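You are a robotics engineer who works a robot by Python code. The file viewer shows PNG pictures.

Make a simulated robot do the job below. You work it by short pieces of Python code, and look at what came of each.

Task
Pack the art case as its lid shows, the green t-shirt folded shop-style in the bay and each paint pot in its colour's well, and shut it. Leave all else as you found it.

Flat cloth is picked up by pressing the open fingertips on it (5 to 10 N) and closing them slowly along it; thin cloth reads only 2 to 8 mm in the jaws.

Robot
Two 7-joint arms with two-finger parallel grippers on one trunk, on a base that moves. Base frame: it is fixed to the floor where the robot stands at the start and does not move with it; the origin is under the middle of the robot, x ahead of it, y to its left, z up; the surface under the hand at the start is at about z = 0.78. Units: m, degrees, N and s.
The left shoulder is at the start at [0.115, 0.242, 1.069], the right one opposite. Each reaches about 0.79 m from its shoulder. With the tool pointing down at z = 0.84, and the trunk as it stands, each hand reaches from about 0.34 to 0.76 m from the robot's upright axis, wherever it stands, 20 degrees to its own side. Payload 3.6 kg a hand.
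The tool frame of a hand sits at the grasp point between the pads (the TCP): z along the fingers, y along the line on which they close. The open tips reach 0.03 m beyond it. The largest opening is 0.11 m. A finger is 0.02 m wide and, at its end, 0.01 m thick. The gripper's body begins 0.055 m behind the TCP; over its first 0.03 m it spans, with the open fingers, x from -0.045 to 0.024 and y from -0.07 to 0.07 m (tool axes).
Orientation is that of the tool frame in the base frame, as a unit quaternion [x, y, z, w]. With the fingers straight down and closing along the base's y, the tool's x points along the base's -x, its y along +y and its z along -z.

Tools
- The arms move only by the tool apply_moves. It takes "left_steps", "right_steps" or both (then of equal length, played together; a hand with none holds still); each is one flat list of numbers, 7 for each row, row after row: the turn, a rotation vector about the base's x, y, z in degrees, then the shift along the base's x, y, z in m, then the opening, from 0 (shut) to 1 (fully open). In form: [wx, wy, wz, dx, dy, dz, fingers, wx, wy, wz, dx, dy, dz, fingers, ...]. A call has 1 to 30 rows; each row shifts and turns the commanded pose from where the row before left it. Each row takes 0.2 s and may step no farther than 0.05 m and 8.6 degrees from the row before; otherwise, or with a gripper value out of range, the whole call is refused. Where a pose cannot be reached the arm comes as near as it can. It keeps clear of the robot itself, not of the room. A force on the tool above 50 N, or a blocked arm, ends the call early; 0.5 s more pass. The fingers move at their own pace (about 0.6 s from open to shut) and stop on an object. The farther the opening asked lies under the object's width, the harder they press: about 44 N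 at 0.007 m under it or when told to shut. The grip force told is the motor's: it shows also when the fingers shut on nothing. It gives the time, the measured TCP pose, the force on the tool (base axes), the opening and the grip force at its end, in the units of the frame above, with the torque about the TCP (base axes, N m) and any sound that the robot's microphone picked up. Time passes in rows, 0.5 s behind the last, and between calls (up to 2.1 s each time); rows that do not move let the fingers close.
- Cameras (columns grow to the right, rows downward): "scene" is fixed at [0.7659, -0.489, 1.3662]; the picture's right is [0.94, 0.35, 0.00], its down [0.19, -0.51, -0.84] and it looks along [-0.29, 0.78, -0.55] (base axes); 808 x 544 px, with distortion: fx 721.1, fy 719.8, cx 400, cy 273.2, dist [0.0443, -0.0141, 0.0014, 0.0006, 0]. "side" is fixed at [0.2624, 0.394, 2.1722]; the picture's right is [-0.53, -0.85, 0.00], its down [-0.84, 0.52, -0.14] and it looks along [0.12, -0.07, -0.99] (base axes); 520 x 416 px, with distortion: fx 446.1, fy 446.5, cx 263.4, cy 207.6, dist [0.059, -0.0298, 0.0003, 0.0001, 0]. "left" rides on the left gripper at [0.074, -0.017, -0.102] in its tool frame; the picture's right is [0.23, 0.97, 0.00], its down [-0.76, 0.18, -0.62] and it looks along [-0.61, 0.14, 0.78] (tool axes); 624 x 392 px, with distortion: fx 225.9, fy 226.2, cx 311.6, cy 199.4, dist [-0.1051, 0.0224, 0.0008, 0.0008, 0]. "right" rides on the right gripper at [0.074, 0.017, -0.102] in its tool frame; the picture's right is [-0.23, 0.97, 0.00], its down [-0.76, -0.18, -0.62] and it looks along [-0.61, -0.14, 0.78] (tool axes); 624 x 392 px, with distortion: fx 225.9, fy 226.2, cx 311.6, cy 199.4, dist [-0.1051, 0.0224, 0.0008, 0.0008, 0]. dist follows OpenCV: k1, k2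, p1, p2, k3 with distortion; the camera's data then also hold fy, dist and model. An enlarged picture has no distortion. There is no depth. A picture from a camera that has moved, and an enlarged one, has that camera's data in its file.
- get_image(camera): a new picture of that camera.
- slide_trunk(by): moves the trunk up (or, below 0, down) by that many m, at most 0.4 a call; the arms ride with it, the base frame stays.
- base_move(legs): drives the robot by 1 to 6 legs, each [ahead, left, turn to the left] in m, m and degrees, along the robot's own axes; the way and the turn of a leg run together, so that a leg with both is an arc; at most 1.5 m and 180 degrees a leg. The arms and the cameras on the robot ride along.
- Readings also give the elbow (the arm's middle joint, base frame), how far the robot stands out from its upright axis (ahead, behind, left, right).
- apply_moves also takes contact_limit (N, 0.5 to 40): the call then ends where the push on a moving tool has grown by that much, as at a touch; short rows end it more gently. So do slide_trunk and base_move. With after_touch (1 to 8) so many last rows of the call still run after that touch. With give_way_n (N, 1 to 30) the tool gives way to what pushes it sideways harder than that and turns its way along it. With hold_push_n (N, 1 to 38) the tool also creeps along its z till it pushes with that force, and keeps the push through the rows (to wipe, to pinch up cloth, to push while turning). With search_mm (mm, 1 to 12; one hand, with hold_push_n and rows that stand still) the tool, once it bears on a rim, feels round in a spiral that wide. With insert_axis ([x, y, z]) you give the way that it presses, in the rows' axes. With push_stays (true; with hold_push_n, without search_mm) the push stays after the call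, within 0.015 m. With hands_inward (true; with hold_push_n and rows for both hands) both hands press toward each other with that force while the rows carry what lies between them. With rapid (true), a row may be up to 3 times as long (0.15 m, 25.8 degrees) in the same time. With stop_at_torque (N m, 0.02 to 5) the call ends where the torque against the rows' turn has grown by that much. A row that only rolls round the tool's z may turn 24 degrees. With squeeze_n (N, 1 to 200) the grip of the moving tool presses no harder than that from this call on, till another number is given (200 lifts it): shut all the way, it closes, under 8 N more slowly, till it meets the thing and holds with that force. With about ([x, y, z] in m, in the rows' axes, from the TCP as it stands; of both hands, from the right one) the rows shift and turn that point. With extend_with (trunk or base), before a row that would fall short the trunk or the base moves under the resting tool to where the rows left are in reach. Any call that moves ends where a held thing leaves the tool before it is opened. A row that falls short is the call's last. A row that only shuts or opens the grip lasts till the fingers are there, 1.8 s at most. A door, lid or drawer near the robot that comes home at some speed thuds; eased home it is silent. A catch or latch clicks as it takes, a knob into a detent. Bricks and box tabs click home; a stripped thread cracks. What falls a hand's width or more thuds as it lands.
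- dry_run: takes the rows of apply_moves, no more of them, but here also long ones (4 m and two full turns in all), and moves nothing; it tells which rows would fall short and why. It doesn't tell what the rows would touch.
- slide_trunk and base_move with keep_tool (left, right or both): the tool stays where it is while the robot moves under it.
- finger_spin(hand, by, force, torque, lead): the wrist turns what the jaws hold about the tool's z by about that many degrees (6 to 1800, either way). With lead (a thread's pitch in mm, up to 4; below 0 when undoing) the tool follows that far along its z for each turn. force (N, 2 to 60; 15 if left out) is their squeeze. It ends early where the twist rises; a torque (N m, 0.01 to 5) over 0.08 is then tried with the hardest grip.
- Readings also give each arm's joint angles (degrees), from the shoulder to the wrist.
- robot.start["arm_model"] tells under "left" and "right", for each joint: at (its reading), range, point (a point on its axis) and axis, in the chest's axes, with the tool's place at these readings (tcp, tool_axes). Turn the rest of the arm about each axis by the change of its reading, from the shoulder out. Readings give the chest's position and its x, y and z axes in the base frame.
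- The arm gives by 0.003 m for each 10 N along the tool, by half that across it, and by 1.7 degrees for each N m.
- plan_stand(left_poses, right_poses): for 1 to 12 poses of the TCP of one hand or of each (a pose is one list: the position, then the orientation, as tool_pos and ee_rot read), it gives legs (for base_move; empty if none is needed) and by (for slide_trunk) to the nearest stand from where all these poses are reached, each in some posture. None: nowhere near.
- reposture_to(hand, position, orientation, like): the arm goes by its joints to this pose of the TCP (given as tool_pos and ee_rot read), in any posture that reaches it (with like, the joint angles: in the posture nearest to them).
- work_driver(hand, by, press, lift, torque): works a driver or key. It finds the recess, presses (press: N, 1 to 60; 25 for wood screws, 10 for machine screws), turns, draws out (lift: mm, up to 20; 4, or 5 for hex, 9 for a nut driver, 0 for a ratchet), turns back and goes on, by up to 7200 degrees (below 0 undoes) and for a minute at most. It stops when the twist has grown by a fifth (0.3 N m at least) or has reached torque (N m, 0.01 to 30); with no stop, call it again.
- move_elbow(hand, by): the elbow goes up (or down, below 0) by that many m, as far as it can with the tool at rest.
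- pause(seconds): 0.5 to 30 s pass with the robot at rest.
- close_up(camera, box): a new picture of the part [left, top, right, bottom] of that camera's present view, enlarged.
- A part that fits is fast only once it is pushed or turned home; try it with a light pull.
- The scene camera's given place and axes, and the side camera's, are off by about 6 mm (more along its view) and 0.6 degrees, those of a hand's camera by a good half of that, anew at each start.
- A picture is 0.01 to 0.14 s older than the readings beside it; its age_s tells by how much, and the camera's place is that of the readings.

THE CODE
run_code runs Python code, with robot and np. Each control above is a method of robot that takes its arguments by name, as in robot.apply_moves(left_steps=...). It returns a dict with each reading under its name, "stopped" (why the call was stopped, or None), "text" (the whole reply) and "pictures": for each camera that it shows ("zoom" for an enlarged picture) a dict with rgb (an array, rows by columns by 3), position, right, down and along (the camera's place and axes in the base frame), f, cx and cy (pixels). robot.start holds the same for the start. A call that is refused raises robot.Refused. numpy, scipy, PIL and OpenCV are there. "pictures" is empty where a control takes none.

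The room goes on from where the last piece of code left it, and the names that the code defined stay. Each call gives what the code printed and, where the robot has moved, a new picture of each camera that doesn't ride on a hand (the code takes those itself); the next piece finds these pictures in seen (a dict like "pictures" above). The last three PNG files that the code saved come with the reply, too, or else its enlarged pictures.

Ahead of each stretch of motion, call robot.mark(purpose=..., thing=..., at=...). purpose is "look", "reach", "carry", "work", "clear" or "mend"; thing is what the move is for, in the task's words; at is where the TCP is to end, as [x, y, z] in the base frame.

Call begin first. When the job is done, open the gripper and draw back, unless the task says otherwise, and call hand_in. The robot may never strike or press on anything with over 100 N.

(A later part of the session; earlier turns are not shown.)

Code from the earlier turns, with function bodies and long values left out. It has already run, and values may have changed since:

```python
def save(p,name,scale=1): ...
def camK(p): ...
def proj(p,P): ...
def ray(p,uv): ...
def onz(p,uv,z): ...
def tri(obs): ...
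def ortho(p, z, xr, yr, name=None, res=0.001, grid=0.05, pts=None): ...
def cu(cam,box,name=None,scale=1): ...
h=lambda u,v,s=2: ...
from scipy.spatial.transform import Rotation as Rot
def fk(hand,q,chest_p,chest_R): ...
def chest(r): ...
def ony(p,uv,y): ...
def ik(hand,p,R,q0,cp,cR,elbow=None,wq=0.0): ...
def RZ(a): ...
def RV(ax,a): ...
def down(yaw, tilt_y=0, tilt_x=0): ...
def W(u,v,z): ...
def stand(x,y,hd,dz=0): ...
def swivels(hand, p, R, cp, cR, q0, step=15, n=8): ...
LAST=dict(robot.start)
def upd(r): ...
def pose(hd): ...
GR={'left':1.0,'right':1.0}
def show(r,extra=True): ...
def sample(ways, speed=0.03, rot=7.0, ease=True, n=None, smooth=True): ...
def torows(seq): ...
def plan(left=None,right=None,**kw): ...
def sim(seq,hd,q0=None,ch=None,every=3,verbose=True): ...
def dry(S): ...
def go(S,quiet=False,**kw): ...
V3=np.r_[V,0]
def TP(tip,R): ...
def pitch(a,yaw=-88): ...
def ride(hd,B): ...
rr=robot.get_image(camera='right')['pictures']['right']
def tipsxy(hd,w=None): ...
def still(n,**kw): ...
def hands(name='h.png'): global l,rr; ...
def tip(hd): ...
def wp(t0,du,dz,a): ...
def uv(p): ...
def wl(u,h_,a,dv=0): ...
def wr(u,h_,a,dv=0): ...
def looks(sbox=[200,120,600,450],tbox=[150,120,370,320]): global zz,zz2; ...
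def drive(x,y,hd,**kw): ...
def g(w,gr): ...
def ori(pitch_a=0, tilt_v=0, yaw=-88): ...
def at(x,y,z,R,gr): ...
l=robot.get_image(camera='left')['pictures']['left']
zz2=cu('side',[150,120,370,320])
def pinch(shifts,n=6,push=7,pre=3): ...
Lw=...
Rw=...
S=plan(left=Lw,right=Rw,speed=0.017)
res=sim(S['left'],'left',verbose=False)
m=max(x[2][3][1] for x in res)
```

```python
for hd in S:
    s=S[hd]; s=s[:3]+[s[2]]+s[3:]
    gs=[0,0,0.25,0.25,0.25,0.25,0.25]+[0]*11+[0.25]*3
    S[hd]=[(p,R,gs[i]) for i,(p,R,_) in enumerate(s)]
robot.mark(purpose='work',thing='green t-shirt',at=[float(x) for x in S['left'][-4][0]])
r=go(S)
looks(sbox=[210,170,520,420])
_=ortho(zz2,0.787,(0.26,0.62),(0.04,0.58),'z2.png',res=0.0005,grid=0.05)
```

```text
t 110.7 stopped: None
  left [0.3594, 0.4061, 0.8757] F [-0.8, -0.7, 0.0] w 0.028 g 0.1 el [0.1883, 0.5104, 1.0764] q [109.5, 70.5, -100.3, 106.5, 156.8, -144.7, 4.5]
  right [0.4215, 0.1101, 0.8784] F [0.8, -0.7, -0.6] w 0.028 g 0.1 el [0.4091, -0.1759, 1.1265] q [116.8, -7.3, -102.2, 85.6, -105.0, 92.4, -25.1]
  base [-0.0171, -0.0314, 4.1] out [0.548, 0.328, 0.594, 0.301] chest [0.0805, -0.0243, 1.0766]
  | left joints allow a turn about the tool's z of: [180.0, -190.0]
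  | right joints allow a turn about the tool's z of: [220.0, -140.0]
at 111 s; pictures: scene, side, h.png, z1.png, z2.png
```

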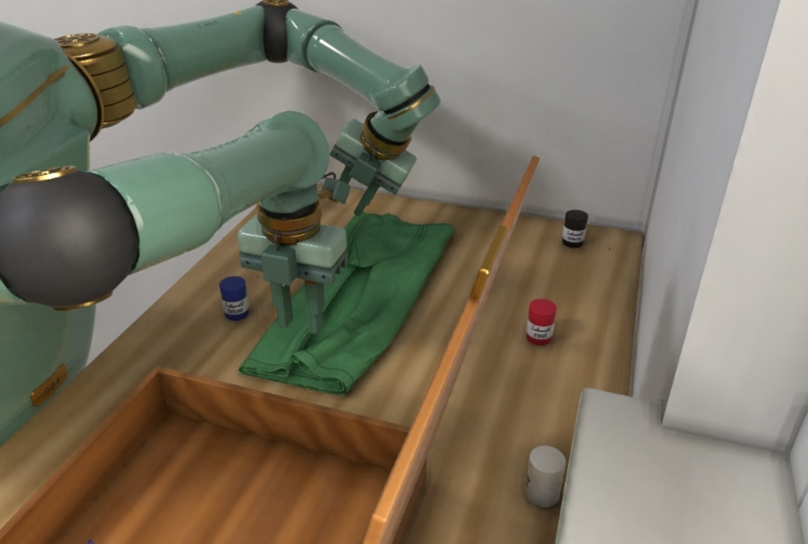

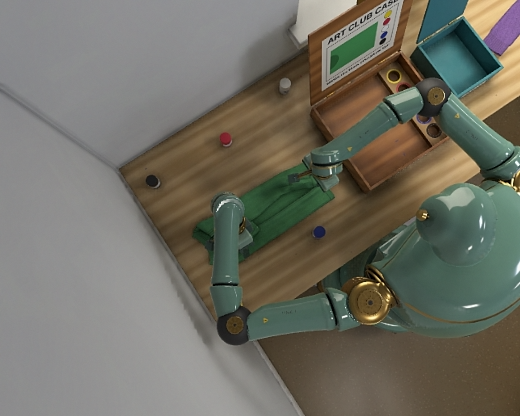

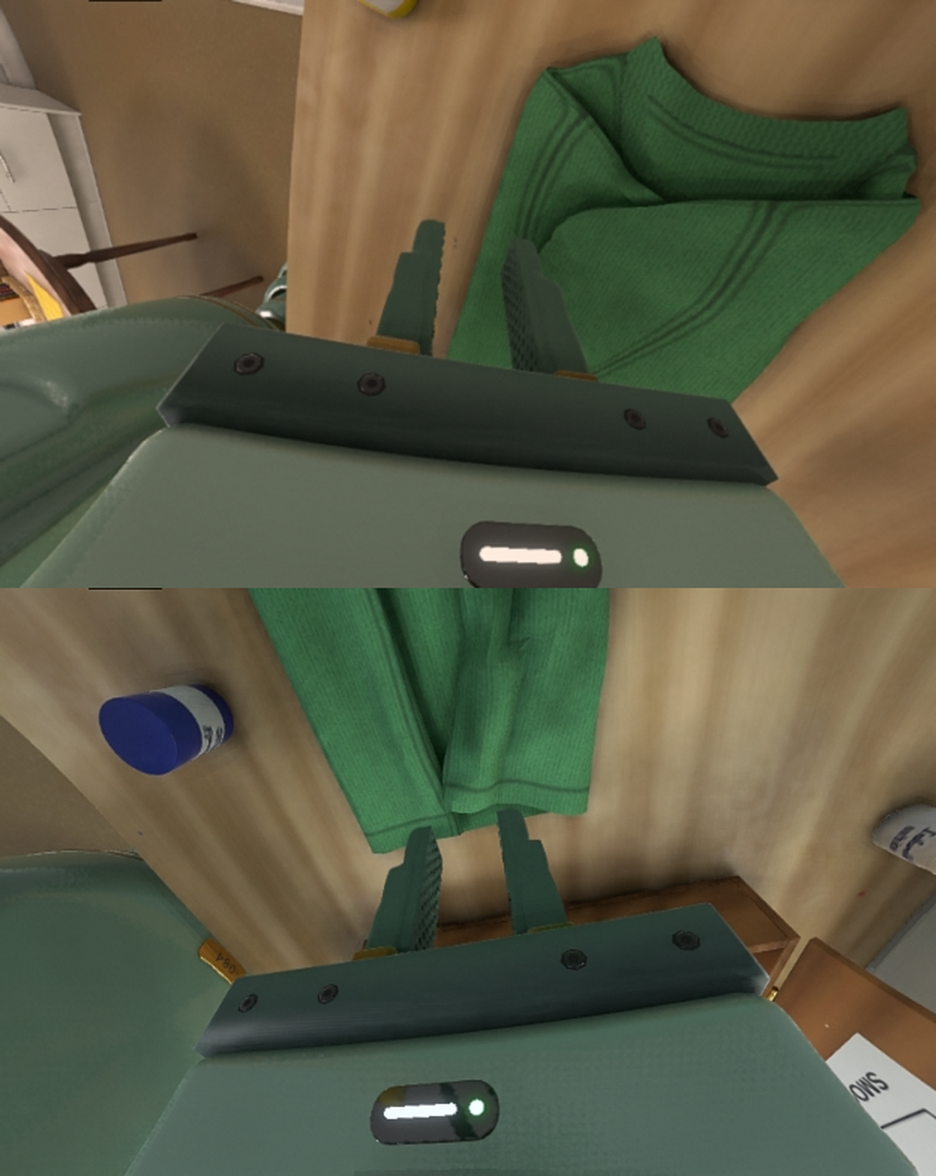

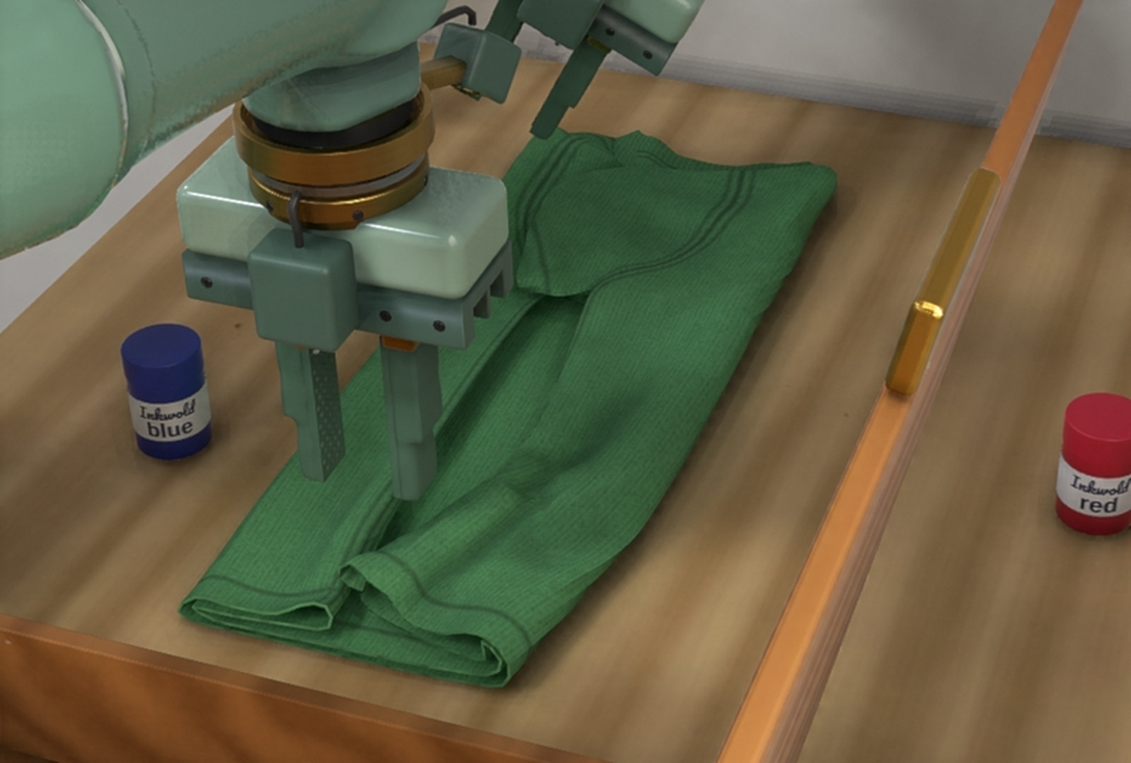

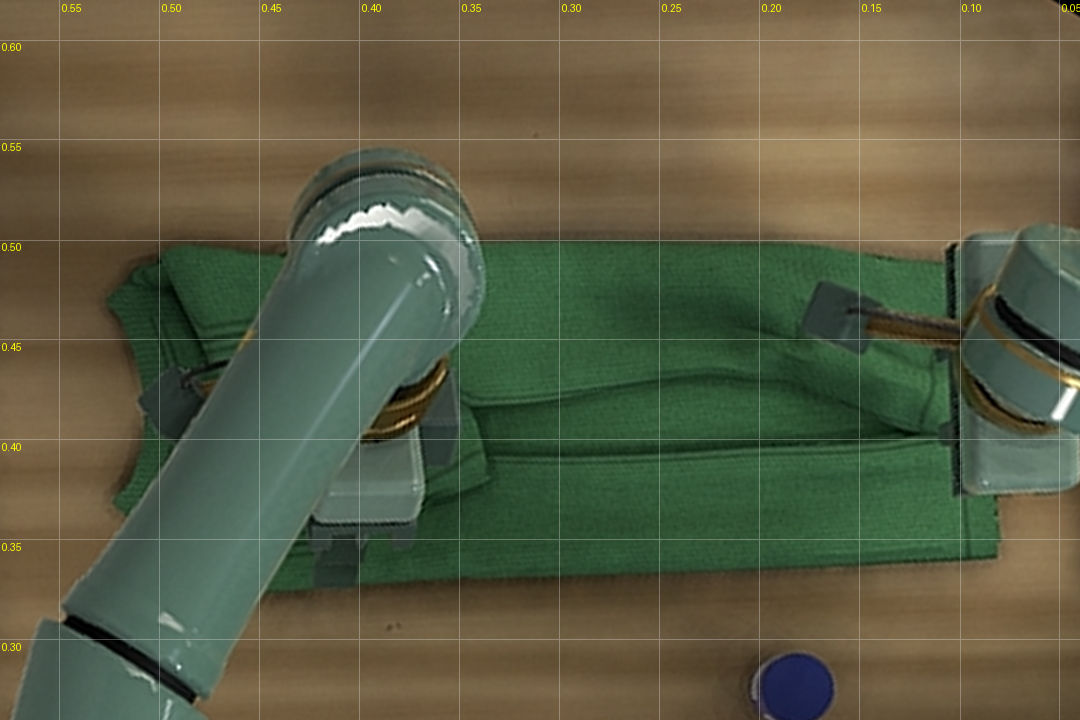

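```python
def o2(pa=0,tv=0,yaw=-178): return ori(pa,tv,yaw)
RLp=o2(-12,-10); RRp=o2(0,12)
Lw=[at(0.39,0.32,0.85,ori(-18,-3,-145),0),at(0.407,0.282,0.815,RLp,0),at(0.407,0.28,0.789,RLp,0),at(0.425,0.28,0.789,RLp,0),at(0.444,0.281,0.789,RLp,0),at(0.435,0.28,0.83,RLp,0)]
Rw=[at(0.395,0.11,0.85,ori(0,8,-145),0),at(0.383,0.11,0.82,RRp,0),at(0.385,0.11,0.799,RRp,0),at(0.42,0.111,0.797,RRp,0),at(0.452,0.112,0.793,RRp,0),at(0.44,0.112,0.835,RRp,0)]
S=plan(left=Lw,right=Rw,speed=0.014,rot=7.5)
for hd in S: S[hd]=[S[hd][0]]+[(p,R,0) for p,R,_ in S[hd][1:]]
print(dry(S),len(S['left'])); res=sim(S['left'],'left',every=4); _=sim(S['right'],'right',every=4); print(max(x[2][3][1] for x in res))
```

```text
every row is in reach 26
   l 0 [0.361 0.402 0.876] [ 108.   70.  -99.  107.  156. -144.    2.] err 0.000 el [0.193 0.511 1.074] wr [0.45  0.382 1.043]
   l 4 [0.381 0.362 0.878] [ 101.   67.  -88.  109.  152. -138.  -23.] err 0.000 el [0.207 0.505 1.061] wr [0.453 0.352 1.054]
   l 8 [0.398 0.325 0.878] [  92.   64.  -76.  110.  149. -134.  -51.] err 0.000 el [0.219 0.498 1.042] wr [0.457 0.334 1.059]
   l 12 [0.412 0.292 0.856] [  80.   61.  -64.  111.  139. -126.  -82.] err 0.000 el [0.223 0.49  1.008] wr [0.454 0.319 1.039]
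   l 16 [0.417 0.285 0.818] [  71.   60.  -60.  110.  131. -120.  -96.] err 0.000 el [0.219 0.485 0.982] wr [0.455 0.319 1.001]
   l 20 [0.45  0.286 0.818] [  74.   55.  -60.  101.  131. -123.  -97.] err 0.000 el [0.242 0.47  0.978] wr [0.488 0.32  1.001]
   l 24 [0.441 0.285 0.859] [  80.   57.  -62.  105.  139. -127.  -92.] err 0.000 el [0.241 0.478 1.001] wr [0.479 0.319 1.042]
   r 0 [0.42  0.11  0.879] [ 116.   -7. -102.   85. -105.   92.  -23.] err 0.000 el [ 0.413 -0.176  1.124] wr [0.42  0.108 1.069]
   r 4 [0.408 0.108 0.88 ] [ 114.   -4.  -99.   90. -108.   91.    5.] err 0.000 el [ 0.419 -0.191  1.112] wr [0.411 0.095 1.069]
   r 8 [0.396 0.106 0.88 ] [ 110.   -1.  -96.   96. -114.   91.   37.] err 0.000 el [ 0.424 -0.206  1.097] wr [0.398 0.081 1.068]
   r 12 [0.384 0.104 0.86 ] [ 104.    1.  -94.  101. -121.   90.   67.] err 0.000 el [ 0.427 -0.218  1.064] wr [0.386 0.068 1.046]
   r 16 [0.394 0.104 0.827] [ 100.    2.  -95.   99. -124.   88.   74.] err 0.000 el [ 0.426 -0.222  1.038] wr [0.395 0.065 1.013]
   r 20 [0.452 0.106 0.822] [  99.    1.  -95.   87. -120.   87.   63.] err 0.000 el [ 0.425 -0.22   1.037] wr [0.454 0.066 1.008]
   r 24 [0.44  0.106 0.864] [ 104.    2.  -92.   91. -118.   90.   64.] err 0.000 el [ 0.427 -0.223  1.062] wr [0.442 0.066 1.05 ]
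0.5107289963475344
at 111 s; pictures: scene, side
```

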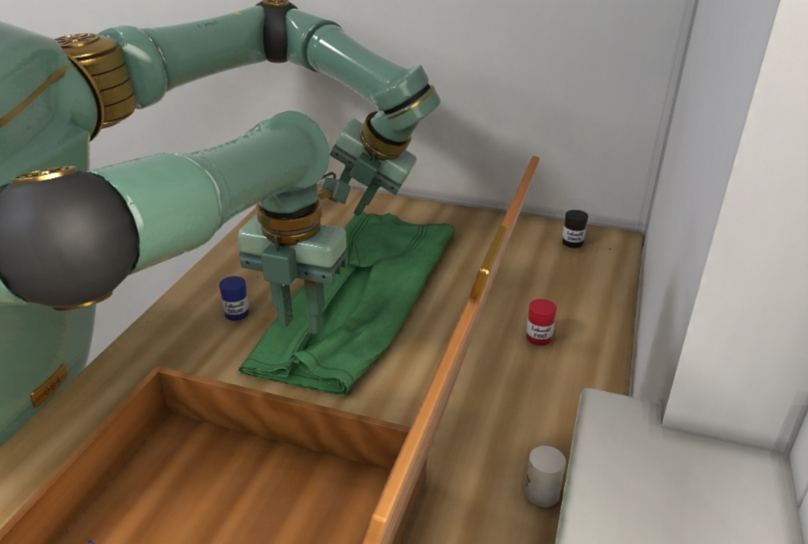

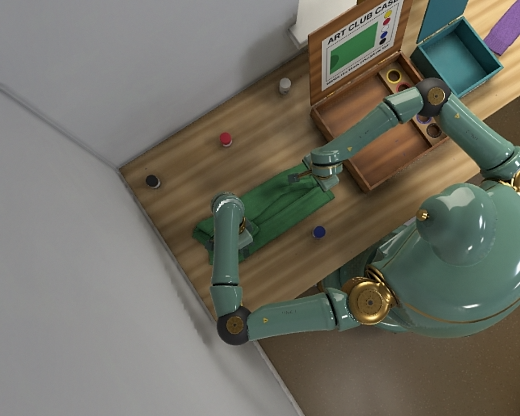

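```python
robot.mark(purpose='mend',thing='green t-shirt',at=[float(x) for x in S['right'][-4][0]])
r=go(S)
looks(sbox=[210,170,520,420])
_=ortho(zz2,0.787,(0.26,0.62),(0.04,0.58),'z2.png',res=0.0005,grid=0.05)
```

```text
t 116.1 stopped: None
  left [0.4414, 0.2877, 0.858] F [0.0, -0.1, 0.8] w 0.0 g 34.2 el [0.2405, 0.4831, 1.0192] q [85.2, 58.4, -68.9, 104.7, 138.4, -121.9, -95.4]
  right [0.4412, 0.1066, 0.866] F [0.2, 0.6, 0.0] w 0.0 g 33.7 el [0.4273, -0.2197, 1.0657] q [104.2, 1.7, -92.0, 90.6, -118.1, 90.8, 64.3]
  base [-0.017, -0.0314, 4.1] out [0.603, 0.328, 0.566, 0.299] chest [0.0805, -0.0243, 1.0763]
  | left joints allow a turn about the tool's z of: [100.0, -300.0]
  | right joints allow a turn about the tool's z of: [130.0, -240.0]
at 116 s; pictures: scene, side, h.png, z1.png, z2.png
```

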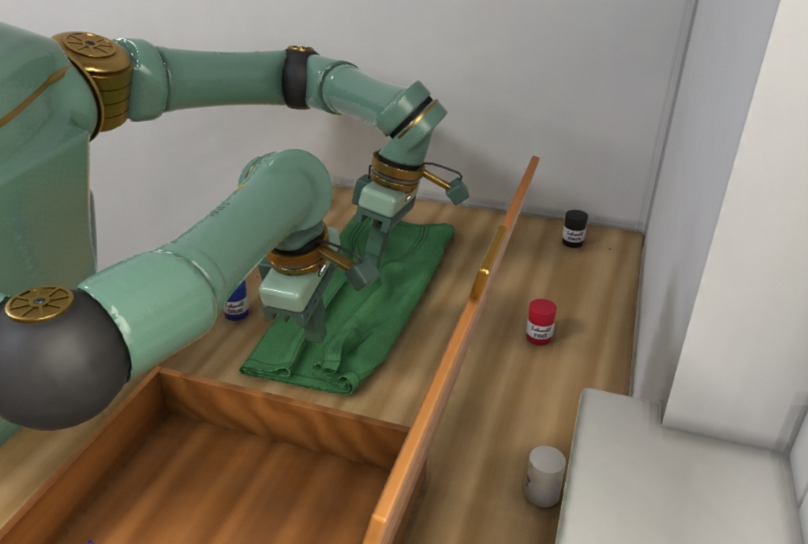

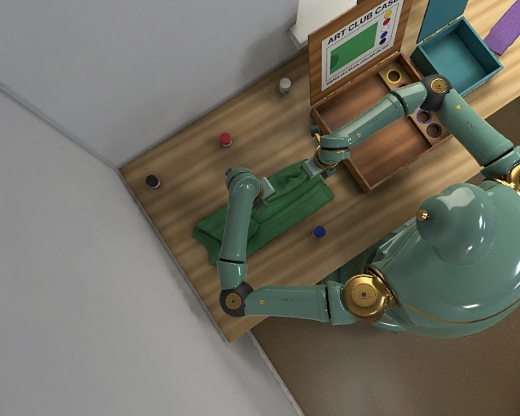

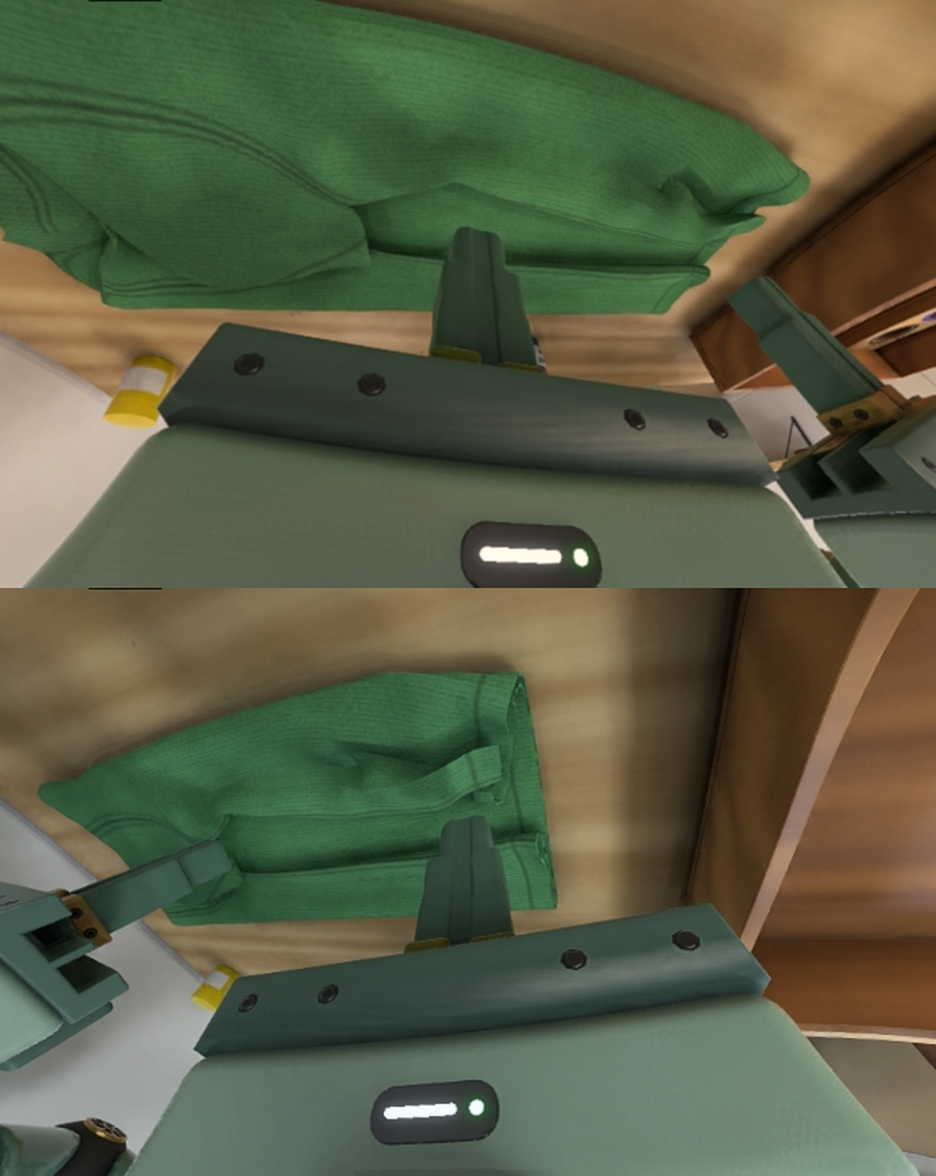

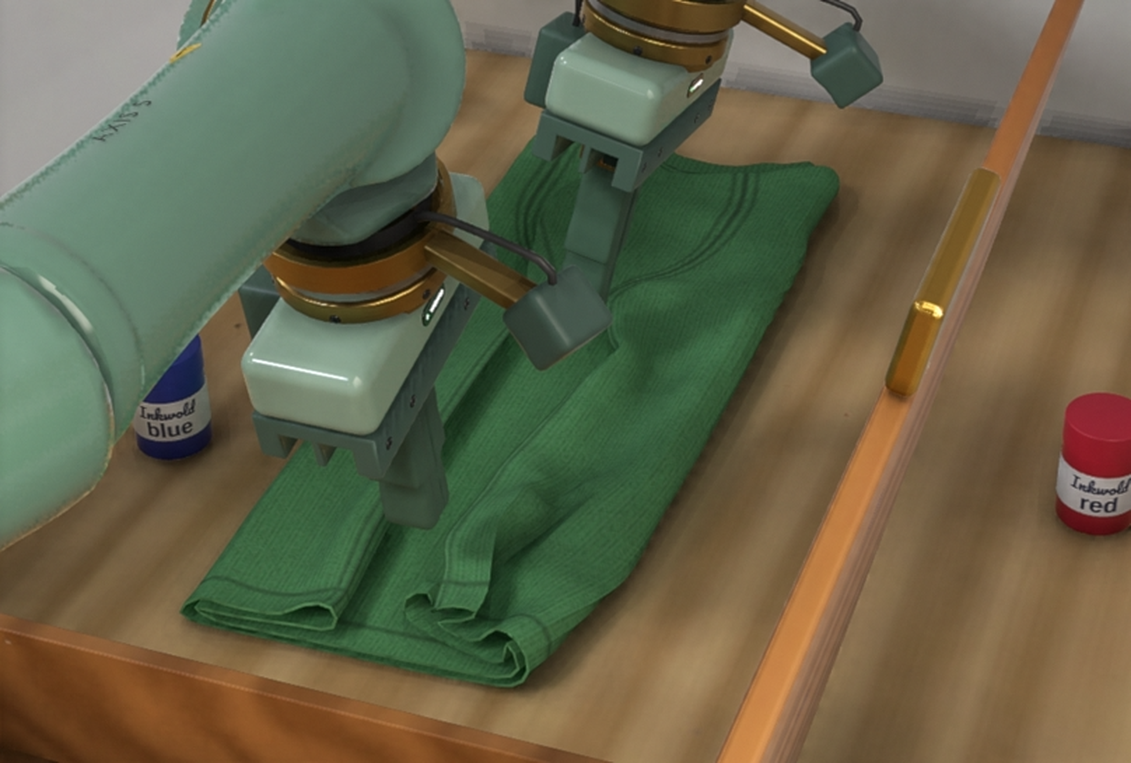

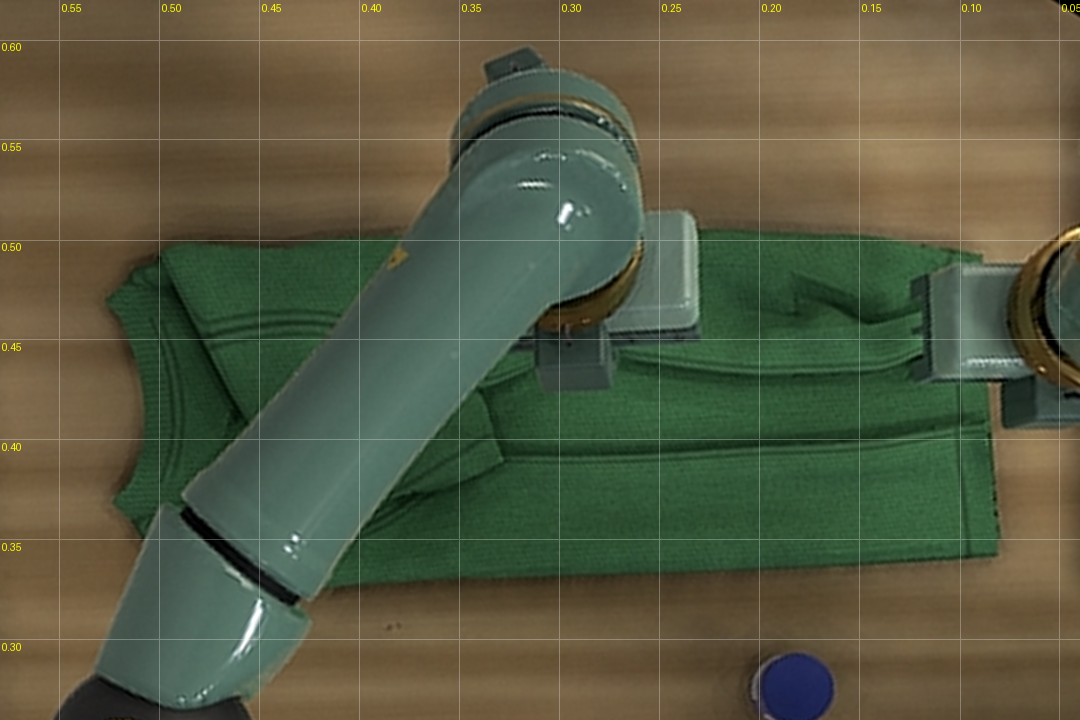

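```python
def hemways(pl=-15,pr=12):
    Y=[(0.117,0.84,0),(0.117,0.79,0),(0.137,0.79,0),(0.14,0.945,0),(0.25,0.87,8),(0.295,0.815,12),(0.36,0.81,22),(0.25,0.86,10),(0.16,0.80,0),(0.16,1.06,0)]
    L=[at(0.478-0.02*(y-0.11),y,z,o2(pl,tv),0) for y,z,tv in Y]
    R_=[at(0.358-0.03*(y-0.11),y,z,o2(pr,tv),0) for y,z,tv in Y]
    return L,R_
L,R_=hemways()
qL=np.array(LAST['left_joint angles']); qR=np.array(LAST['right_joint angles'])
for st in [(-0.03,0.06,10),(-0.04,0.06,18),(-0.03,0.09,10),(-0.05,0.08,20),(-0.05,0.11,15),(-0.07,0.10,25)]:
    ch=stand(*st,0.002); out=[]
    for hd,w,q in(('left',L,qL),('right',R_,qR)):
        s=sample({hd:w},speed=0.06,rot=12,ease=False)[hd]
        res=sim([s[0]]+s,hd,q,ch,verbose=False)
        Q=np.array([x[0] for x in res]); 
        out.append('%s err %.3f elY %.3f J2min %.0f J4 %.0f..%.0f J5 %.0f J6 %.0f J7 %.0f..%.0f'%(hd,max(x[1] for x in res),max(x[2][3][1] for x in res),Q[:,1].min(),Q[:,3].min(),Q[:,3].max(),abs(Q[:,4]).max(),abs(Q[:,5]).max(),Q[:,6].min(),Q[:,6].max()))
    print(st,out)
```

```text
(-0.03, 0.06, 10) ['left err 0.014 elY 0.470 J2min 0 J4 67..81 J5 163 J6 139 J7 -79..-67', 'right err 0.000 elY 0.001 J2min -15 J4 87..125 J5 139 J6 121 J7 66..92']
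(-0.04, 0.06, 18) ['left err 0.012 elY 0.434 J2min -18 J4 43..63 J5 163 J6 153 J7 -92..-69', 'right err 0.000 elY 0.011 J2min -4 J4 96..131 J5 142 J6 123 J7 69..96']
(-0.03, 0.09, 10) ['left err 0.013 elY 0.480 J2min -5 J4 62..80 J5 163 J6 140 J7 -79..-64', 'right err 0.000 elY 0.006 J2min -10 J4 96..130 J5 141 J6 121 J7 66..94']
(-0.05, 0.08, 20) ['left err 0.011 elY 0.418 J2min -22 J4 31..53 J5 163 J6 159 J7 -101..-69', 'right err 0.000 elY 0.015 J2min 2 J4 102..136 J5 143 J6 124 J7 68..97']
(-0.05, 0.11, 15) ['left err 0.011 elY 0.452 J2min -22 J4 28..62 J5 163 J6 163 J7 -95..-64', 'right err 0.000 elY 0.010 J2min 1 J4 104..136 J5 143 J6 122 J7 65..95']
(-0.07, 0.1, 25) ['left err 0.044 elY 0.355 J2min -22 J4 23..48 J5 163 J6 135 J7 -107..-90', 'right err 0.000 elY 0.018 J2min 14 J4 111..141 J5 145 J6 126 J7 66..98']
at 116 s; pictures: none, as the robot has not moved
```

```python
L,R_=hemways(-10,16)
for st in [(-0.025,0.08,7)]:
    ch=stand(*st,0.002)
    for hd,w,q in(('left',L,qL),('right',R_,qR)):
        p0,R0_,pts,_=fk(hd,q,*ch)
        s=sample({hd:[(p0,R0_,0)]+w},speed=0.06,rot=12,ease=False)[hd]
        res=sim(s,hd,q,ch,every=2)
print(robot.plan_stand(left_poses=[list(map(float,np.r_[w[0],Rot.from_matrix(w[1]).as_quat()])) for w in (L[1],L[3],L[5],L[6])],right_poses=[list(map(float,np.r_[w[0],Rot.from_matrix(w[1]).as_quat()])) for w in (R_[1],R_[3],R_[5],R_[6])])['text'])
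```

```text
l 0 [0.438 0.323 0.864] [  90.   44.  -74.  104.  136. -121.  -82.] err 0.000 el [0.273 0.557 1.014] wr [0.475 0.352 1.048]
   l 2 [0.469 0.18  0.869] [  96.   18.  -80.   90.  133. -120.  -71.] err 0.000 el [0.351 0.441 1.024] wr [0.504 0.197 1.055]
   l 4 [0.483 0.119 0.87 ] [  98.    5.  -83.   78.  133. -122.  -70.] err 0.000 el [0.37  0.371 1.035] wr [0.516 0.122 1.057]
   l 6 [0.483 0.138 0.831] [  93.    8.  -83.   80.  127. -120.  -73.] err 0.000 el [0.363 0.385 1.009] wr [0.516 0.139 1.018]
   l 8 [0.483 0.14  0.971] [ 113.    8.  -84.   78.  151. -128.  -66.] err 0.000 el [0.367 0.385 1.113] wr [0.516 0.141 1.158]
   l 10 [0.481 0.222 0.92 ] [ 108.   19.  -87.   87.  146. -130.  -67.] err 0.000 el [0.354 0.443 1.086] wr [0.515 0.203 1.106]
   l 12 [0.479 0.309 0.841] [ 100.   28.  -91.   91.  134. -132.  -71.] err 0.000 el [0.332 0.486 1.041] wr [0.514 0.262 1.022]
   l 14 [0.48  0.291 0.874] [ 105.   25.  -92.   91.  140. -133.  -69.] err 0.000 el [0.339 0.476 1.066] wr [0.514 0.246 1.055]
   l 16 [0.482 0.172 0.842] [  96.   12.  -85.   83.  131. -122.  -71.] err 0.000 el [0.361 0.409 1.023] wr [0.515 0.164 1.028]
   l 18 [0.482 0.16  0.856] [  97.   12.  -83.   83.  132. -121.  -72.] err 0.000 el [0.362 0.407 1.027] wr [0.515 0.161 1.043]
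   l 20 [0.482 0.16  0.982] [ 114.   11.  -84.   80.  153. -129.  -66.] err 0.000 el [0.362 0.402 1.121] wr [0.515 0.161 1.169]
   l 21 [0.482 0.16  1.09 ] [ 126.   10.  -83.   75.  163. -134.  -65.] err 0.008 el [0.345 0.397 1.186] wr [0.5   0.167 1.27 ]
   r 0 [0.378 0.164 0.868] [ 108.   11.  -95.  115. -127.   96.   79.] err 0.000 el [ 0.432 -0.138  1.083] wr [0.358 0.14  1.056]
   r 2 [0.35  0.117 0.833] [ 110.    9. -105.  127. -140.  102.   93.] err 0.000 el [ 0.432 -0.131  1.09 ] wr [0.297 0.115 1.016]
   r 4 [0.349 0.138 0.898] [ 117.    7.  -96.  124. -131.  107.   88.] err 0.000 el [ 0.426 -0.118  1.129] wr [0.297 0.137 1.081]
   r 6 [0.348 0.159 0.962] [ 122.    6.  -88.  120. -124.  110.   84.] err 0.000 el [ 0.417 -0.113  1.163] wr [0.296 0.149 1.145]
   r 8 [0.345 0.262 0.874] [ 110.   -9.  -96.  104. -137.   99.   91.] err 0.000 el [ 0.411 -0.032  1.09 ] wr [0.294 0.23  1.054]
   r 10 [0.343 0.346 0.839] [ 100.  -17.  -97.   90. -145.   87.   96.] err 0.000 el [0.39  0.009 1.04 ] wr [0.293 0.28  1.01 ]
   r 12 [0.346 0.232 0.886] [ 112.   -4.  -95.  111. -135.  100.   92.] err 0.000 el [ 0.418 -0.057  1.102] wr [0.295 0.203 1.066]
   r 14 [0.348 0.16  0.831] [ 110.    2. -104.  119. -138.  101.   93.] err 0.000 el [ 0.427 -0.089  1.088] wr [0.296 0.158 1.014]
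   r 16 [0.348 0.16  0.903] [ 118.    3.  -96.  120. -129.  107.   88.] err 0.000 el [ 0.422 -0.098  1.134] wr [0.296 0.158 1.086]
   r 18 [0.348 0.16  1.089] [ 138.    6.  -80.  107. -111.  120.   67.] err 0.000 el [ 0.379 -0.118  1.244] wr [0.296 0.158 1.272]
legs: [[-0.075, 0.225, 0.0], [0.0, 0.0, -15.0]]
by: -0.1
at 116 s; pictures: scene, side
```

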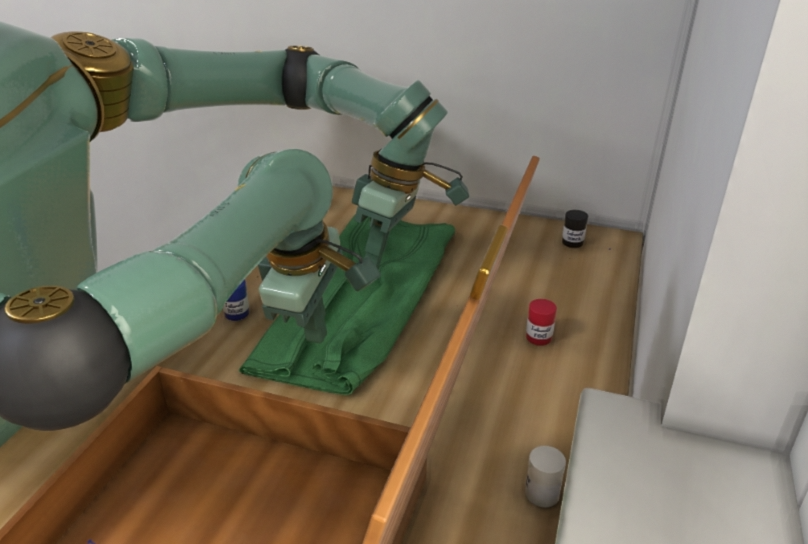

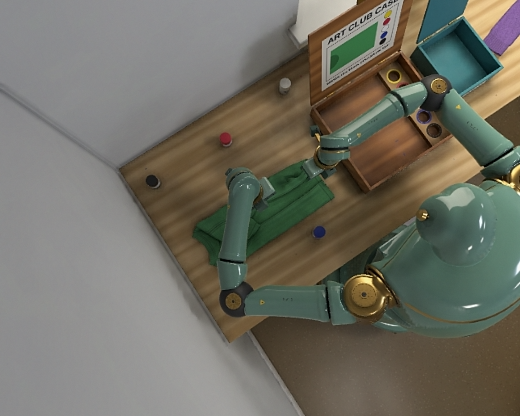

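```python
def asif(w,st):
    # the pose w for stand st, expressed for the present stand
    bx,by,bh=LAST['robot x, y, heading']
    T=RZ(bh)@RZ(-st[2])
    return (T@(w[0]-[st[0],st[1],0])+[bx,by,0],T@w[1],w[2])
def dry_at(st,left=None,right=None):
    S={}
    for hd,w in(('left',left),('right',right)):
        if w is not None: S[hd]=[pose(hd)+(GR[hd],)]+[asif(x,st) for x in w]
    return dry(S)
pre=lambda L,R_:([at(0.50,0.24,0.86,o2(-10,-5),0)]+L,[at(0.36,0.117,0.86,o2(8,5),0)]+R_)
for pl,pr in[(-10,16),(-14,10),(-18,5)]:
    L,R_=hemways(pl,pr); L,R_=pre(L[:9],R_[:9])
    for st in [tuple(LAST['robot x, y, heading']),(-0.025,0.08,7),(-0.05,0.10,4),(-0.07,0.12,0)]:
        print(pl,pr,st,dry_at(st,L,R_)[:420])
```

```text
-10 16 (-0.017, -0.0314, 4.1) right hand would fall short: row 6, 7, 8, 9, 10 (row 6: joint 2 at its end (1 is at the shoulder); short by 0.054 m and 4.0 degrees; another posture of the arm reaches the last pose; with extend_with the robot looks for a place from which the rows are in reach)
-10 16 (-0.025, 0.08, 7) every row is in reach
-10 16 (-0.05, 0.1, 4) every row is in reach
-10 16 (-0.07, 0.12, 0) every row is in reach
-14 10 (-0.017, -0.0314, 4.1) right hand would fall short: row 6, 7, 8, 9, 10 (row 6: joint 2 at its end (1 is at the shoulder); short by 0.043 m and 2.0 degrees; another posture of the arm reaches the last pose; with extend_with the robot looks for a place from which the rows are in reach)
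-14 10 (-0.025, 0.08, 7) every row is in reach
-14 10 (-0.05, 0.1, 4) every row is in reach
-14 10 (-0.07, 0.12, 0) every row is in reach
-18 5 (-0.017, -0.0314, 4.1) right hand would fall short: row 6, 7, 8, 9 (row 6: joint 2 at its end (1 is at the shoulder); short by 0.039 m and 2.0 degrees; another posture of the arm reaches the last pose; with extend_with the robot looks for a place from which the rows are in reach)
-18 5 (-0.025, 0.08, 7) every row is in reach
-18 5 (-0.05, 0.1, 4) every row is in reach
-18 5 (-0.07, 0.12, 0) every row is in reach
at 116 s; pictures: scene, side
```

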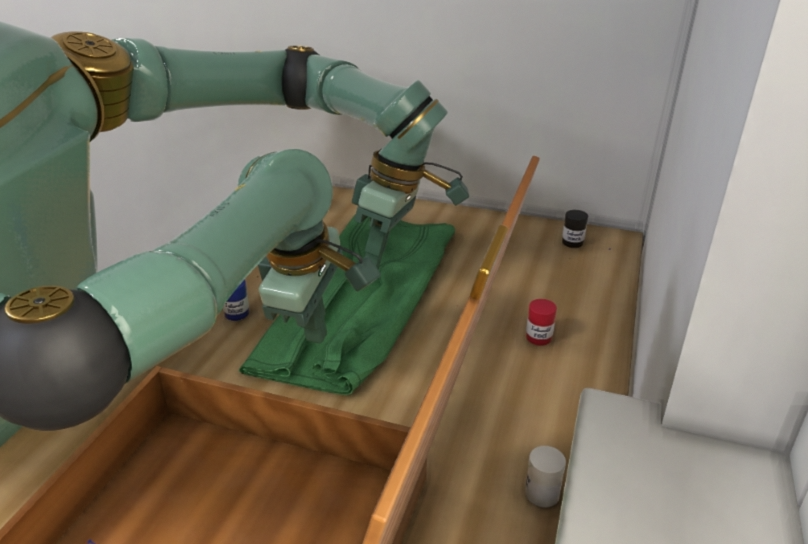

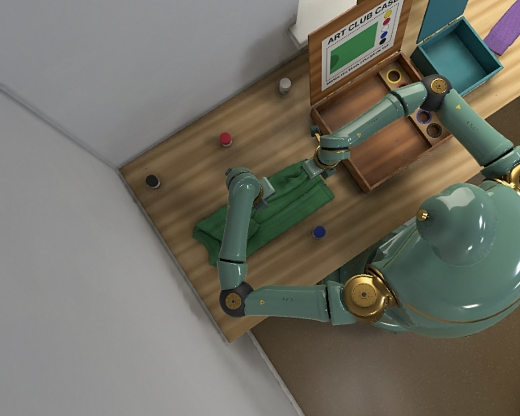

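```python
PL,PR=-15,16; wh=0.04/0.11
S=plan(left=[at(0.475,0.25,0.84,o2(PL,-4),0.2),at(0.474,0.118,0.825,o2(PL,0),wh)],right=[at(0.372,0.115,0.835,o2(PR-2,3),0.2),at(0.363,0.113,0.825,o2(PR,0),wh)],speed=0.025)
print(dry(S),len(S['left']))
robot.mark(purpose='reach',thing='green t-shirt',at=[0.48,0.118,0.815])
r=go(S)
```

```text
every row is in reach 12
t 118.8 stopped: None
  left [0.4814, 0.1147, 0.8549] F [-0.4, 0.6, 0.3] w 0.04 g 0.0 el [0.3593, 0.3538, 1.0255] q [95.7, 26.6, -82.1, 91.7, 138.4, -125.0, -72.7]
  right [0.3534, 0.1116, 0.8534] F [-0.2, 0.4, 0.1] w 0.0403 g 0.0 el [0.4079, -0.1499, 1.1027] q [112.4, -11.8, -100.9, 103.2, -131.4, 100.8, 87.8]
  base [-0.0171, -0.0314, 4.1] out [0.633, 0.328, 0.423, 0.305] chest [0.0805, -0.0245, 1.0763]
  | left joints allow a turn about the tool's z of: [120.0, -290.0]
  | right joints allow a turn about the tool's z of: [100.0, -270.0]
at 119 s; pictures: scene, side
```

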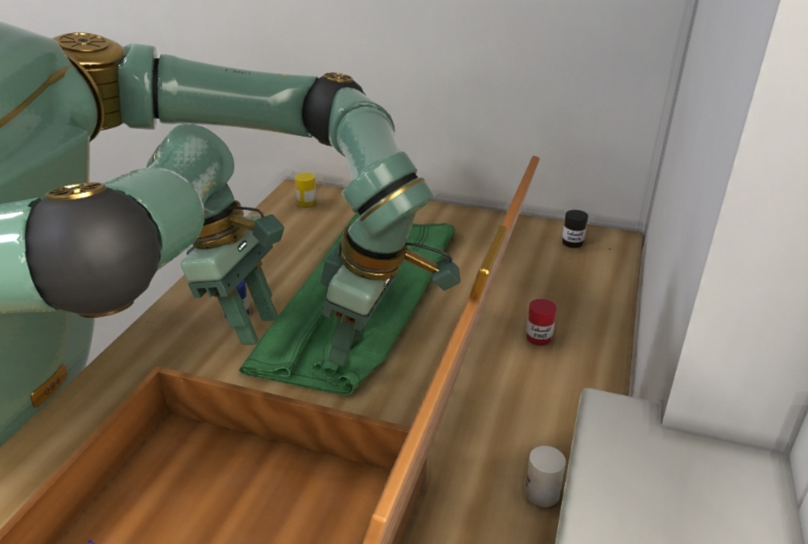

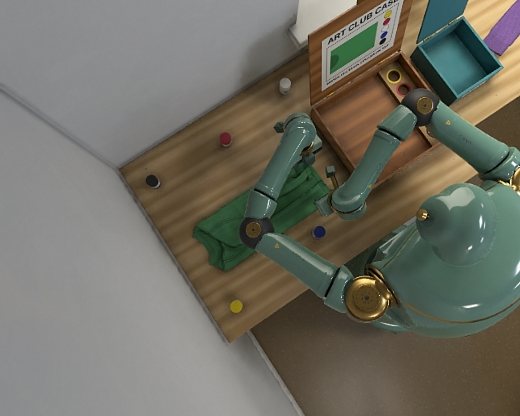

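```python
r=drive(-0.03,0.08,7,keep_tool='both')
hands()
ortho(l,0.788,(0.40,0.54),(0.04,0.22),'o1.png',res=0.0003,grid=0.02,pts=tipsxy('left'))
ortho(rr,0.786,(0.30,0.44),(0.04,0.22),'o2.png',res=0.0003,grid=0.02,pts=tipsxy('right'))
print(tip('left'),tip('right'))
```

```text
t 122.0 stopped: None
  left [0.482, 0.1132, 0.8561] F [-0.3, -0.1, -0.3] w 0.04 g 0.0 el [0.366, 0.3532, 1.0284] q [97.1, 1.9, -83.4, 70.4, 137.0, -124.3, -72.5]
  right [0.3531, 0.1111, 0.8544] F [-0.8, -0.7, 0.9] w 0.0403 g 0.1 el [0.4259, -0.14, 1.1096] q [114.3, 11.1, -104.2, 127.7, -135.3, 100.1, 92.7]
  base [-0.03, 0.0797, 7.0] out [0.639, 0.328, 0.299, 0.345] chest [0.0663, 0.0895, 1.0744]
[0.474 0.113 0.827] [0.361 0.112 0.826]
at 122 s; pictures: scene, side, h.png, o1.png, o2.png
```

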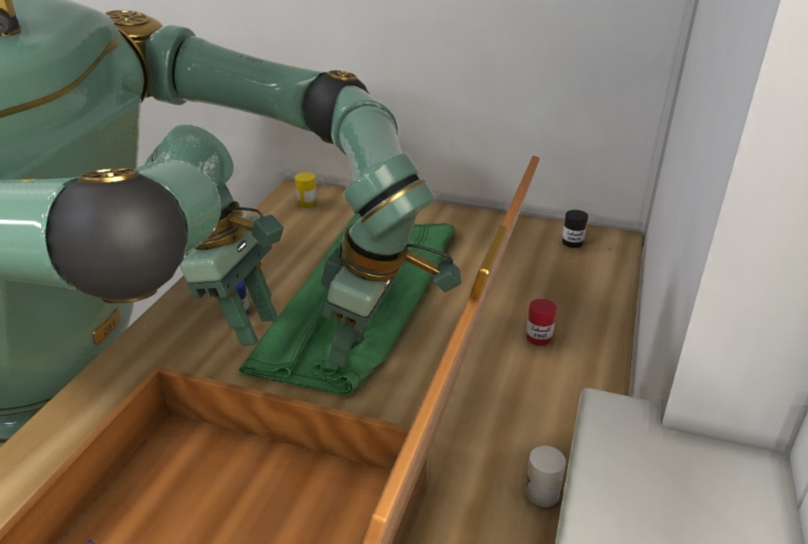

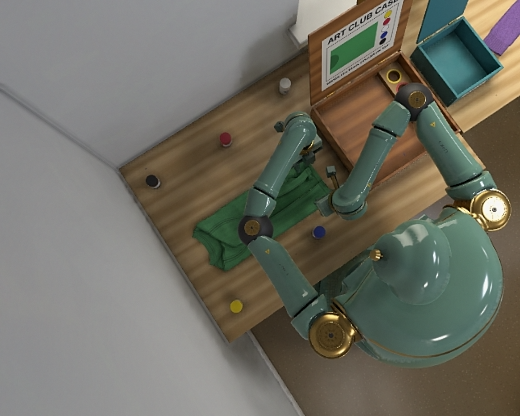

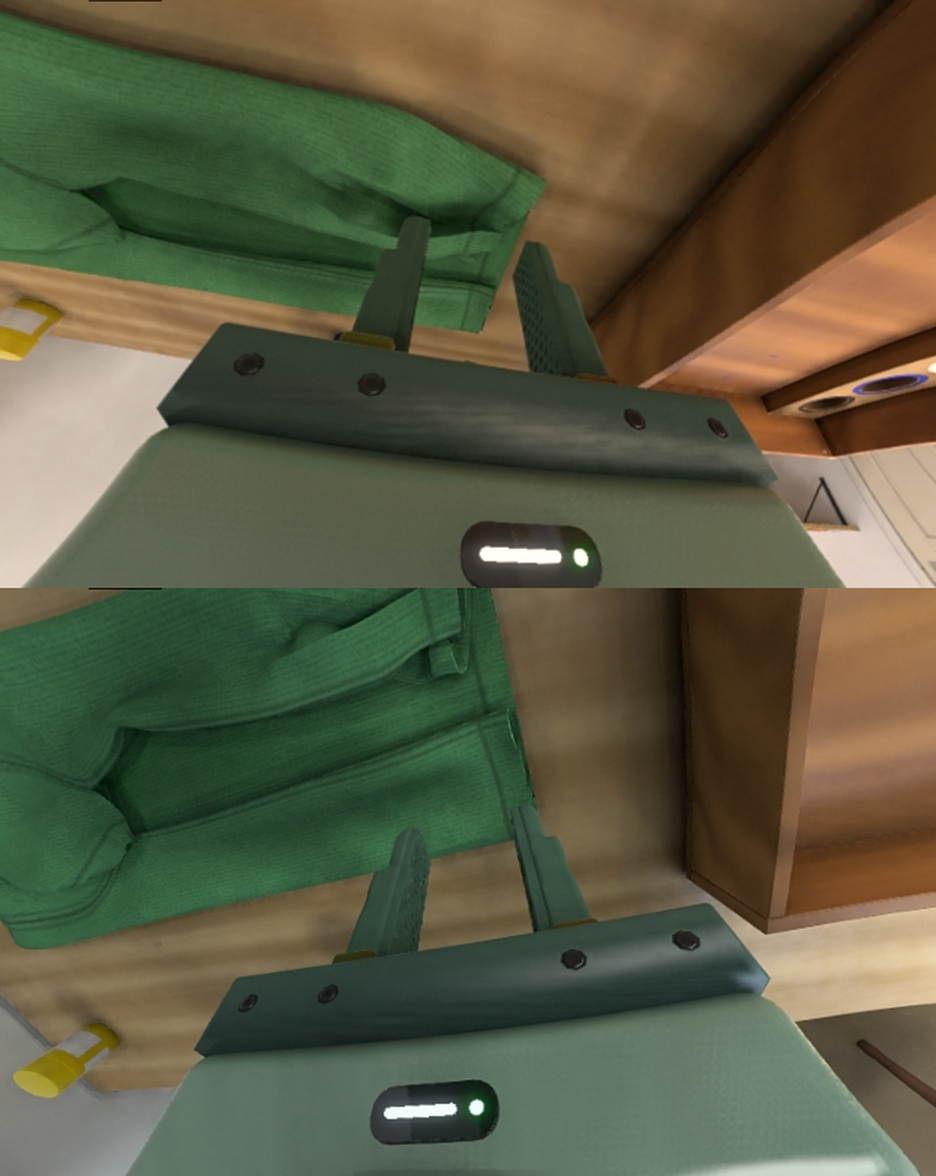

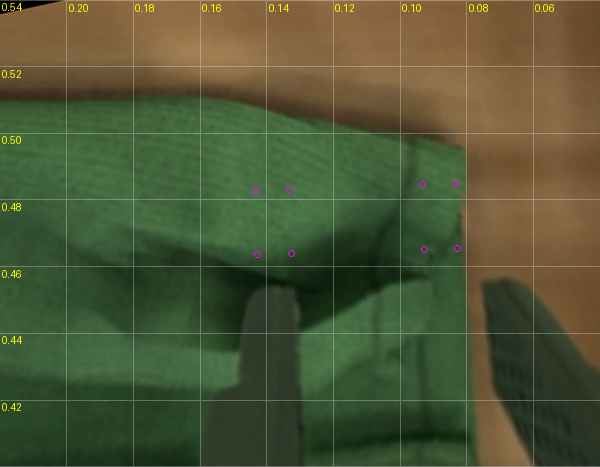

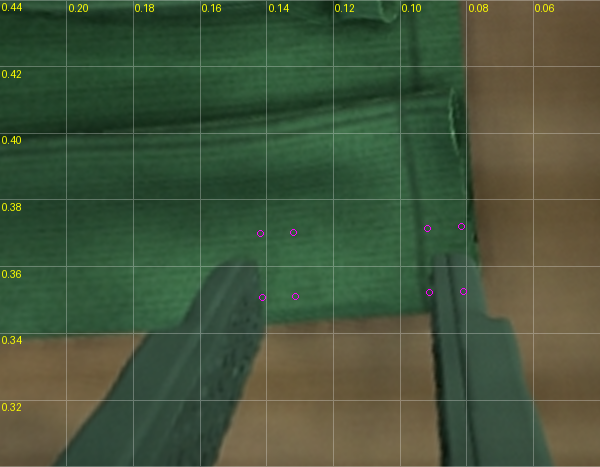

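```python
S=plan(left=[at(0.479,0.117,0.789,o2(PL,0),wh)],right=[at(0.366,0.112,0.788,o2(PR,0),wh)],n=4,ease=False)
r=go(S,quiet=True,contact_limit=7); print(r['stopped'],tip('left'),tip('right'))
r=pinch({'left':V3*0.015,'right':V3*0.015},n=7,push=8,pre=3)
print(tip('left'),tip('right'))
looks(sbox=[210,250,420,420])
```

```text
None [0.48  0.117 0.79 ] [0.366 0.112 0.787]
t 131.8 stopped: None
  left [0.486, 0.1307, 0.8162] F [-0.5, -2.2, 8.7] w 0.0071 g 8.2 el [0.3589, 0.3656, 1.0012] q [91.7, 4.3, -82.8, 70.8, 130.1, -121.5, -76.8]
  right [0.358, 0.1262, 0.815] F [0.8, -2.2, 7.7] w 0.0058 g 9.3 el [0.4245, -0.1186, 1.0846] q [109.9, 7.3, -108.3, 122.7, -139.9, 98.1, 93.8]
  base [-0.0299, 0.0796, 7.0] out [0.644, 0.328, 0.304, 0.327] chest [0.066, 0.0889, 1.0754]
  | left joints allow a turn about the tool's z of: [120.0, -280.0]
  | right joints allow a turn about the tool's z of: [100.0, -300.0]
[0.478 0.13  0.787] [0.366 0.126 0.786]
at 132 s; pictures: scene, side, h.png, z1.png, z2.png
```

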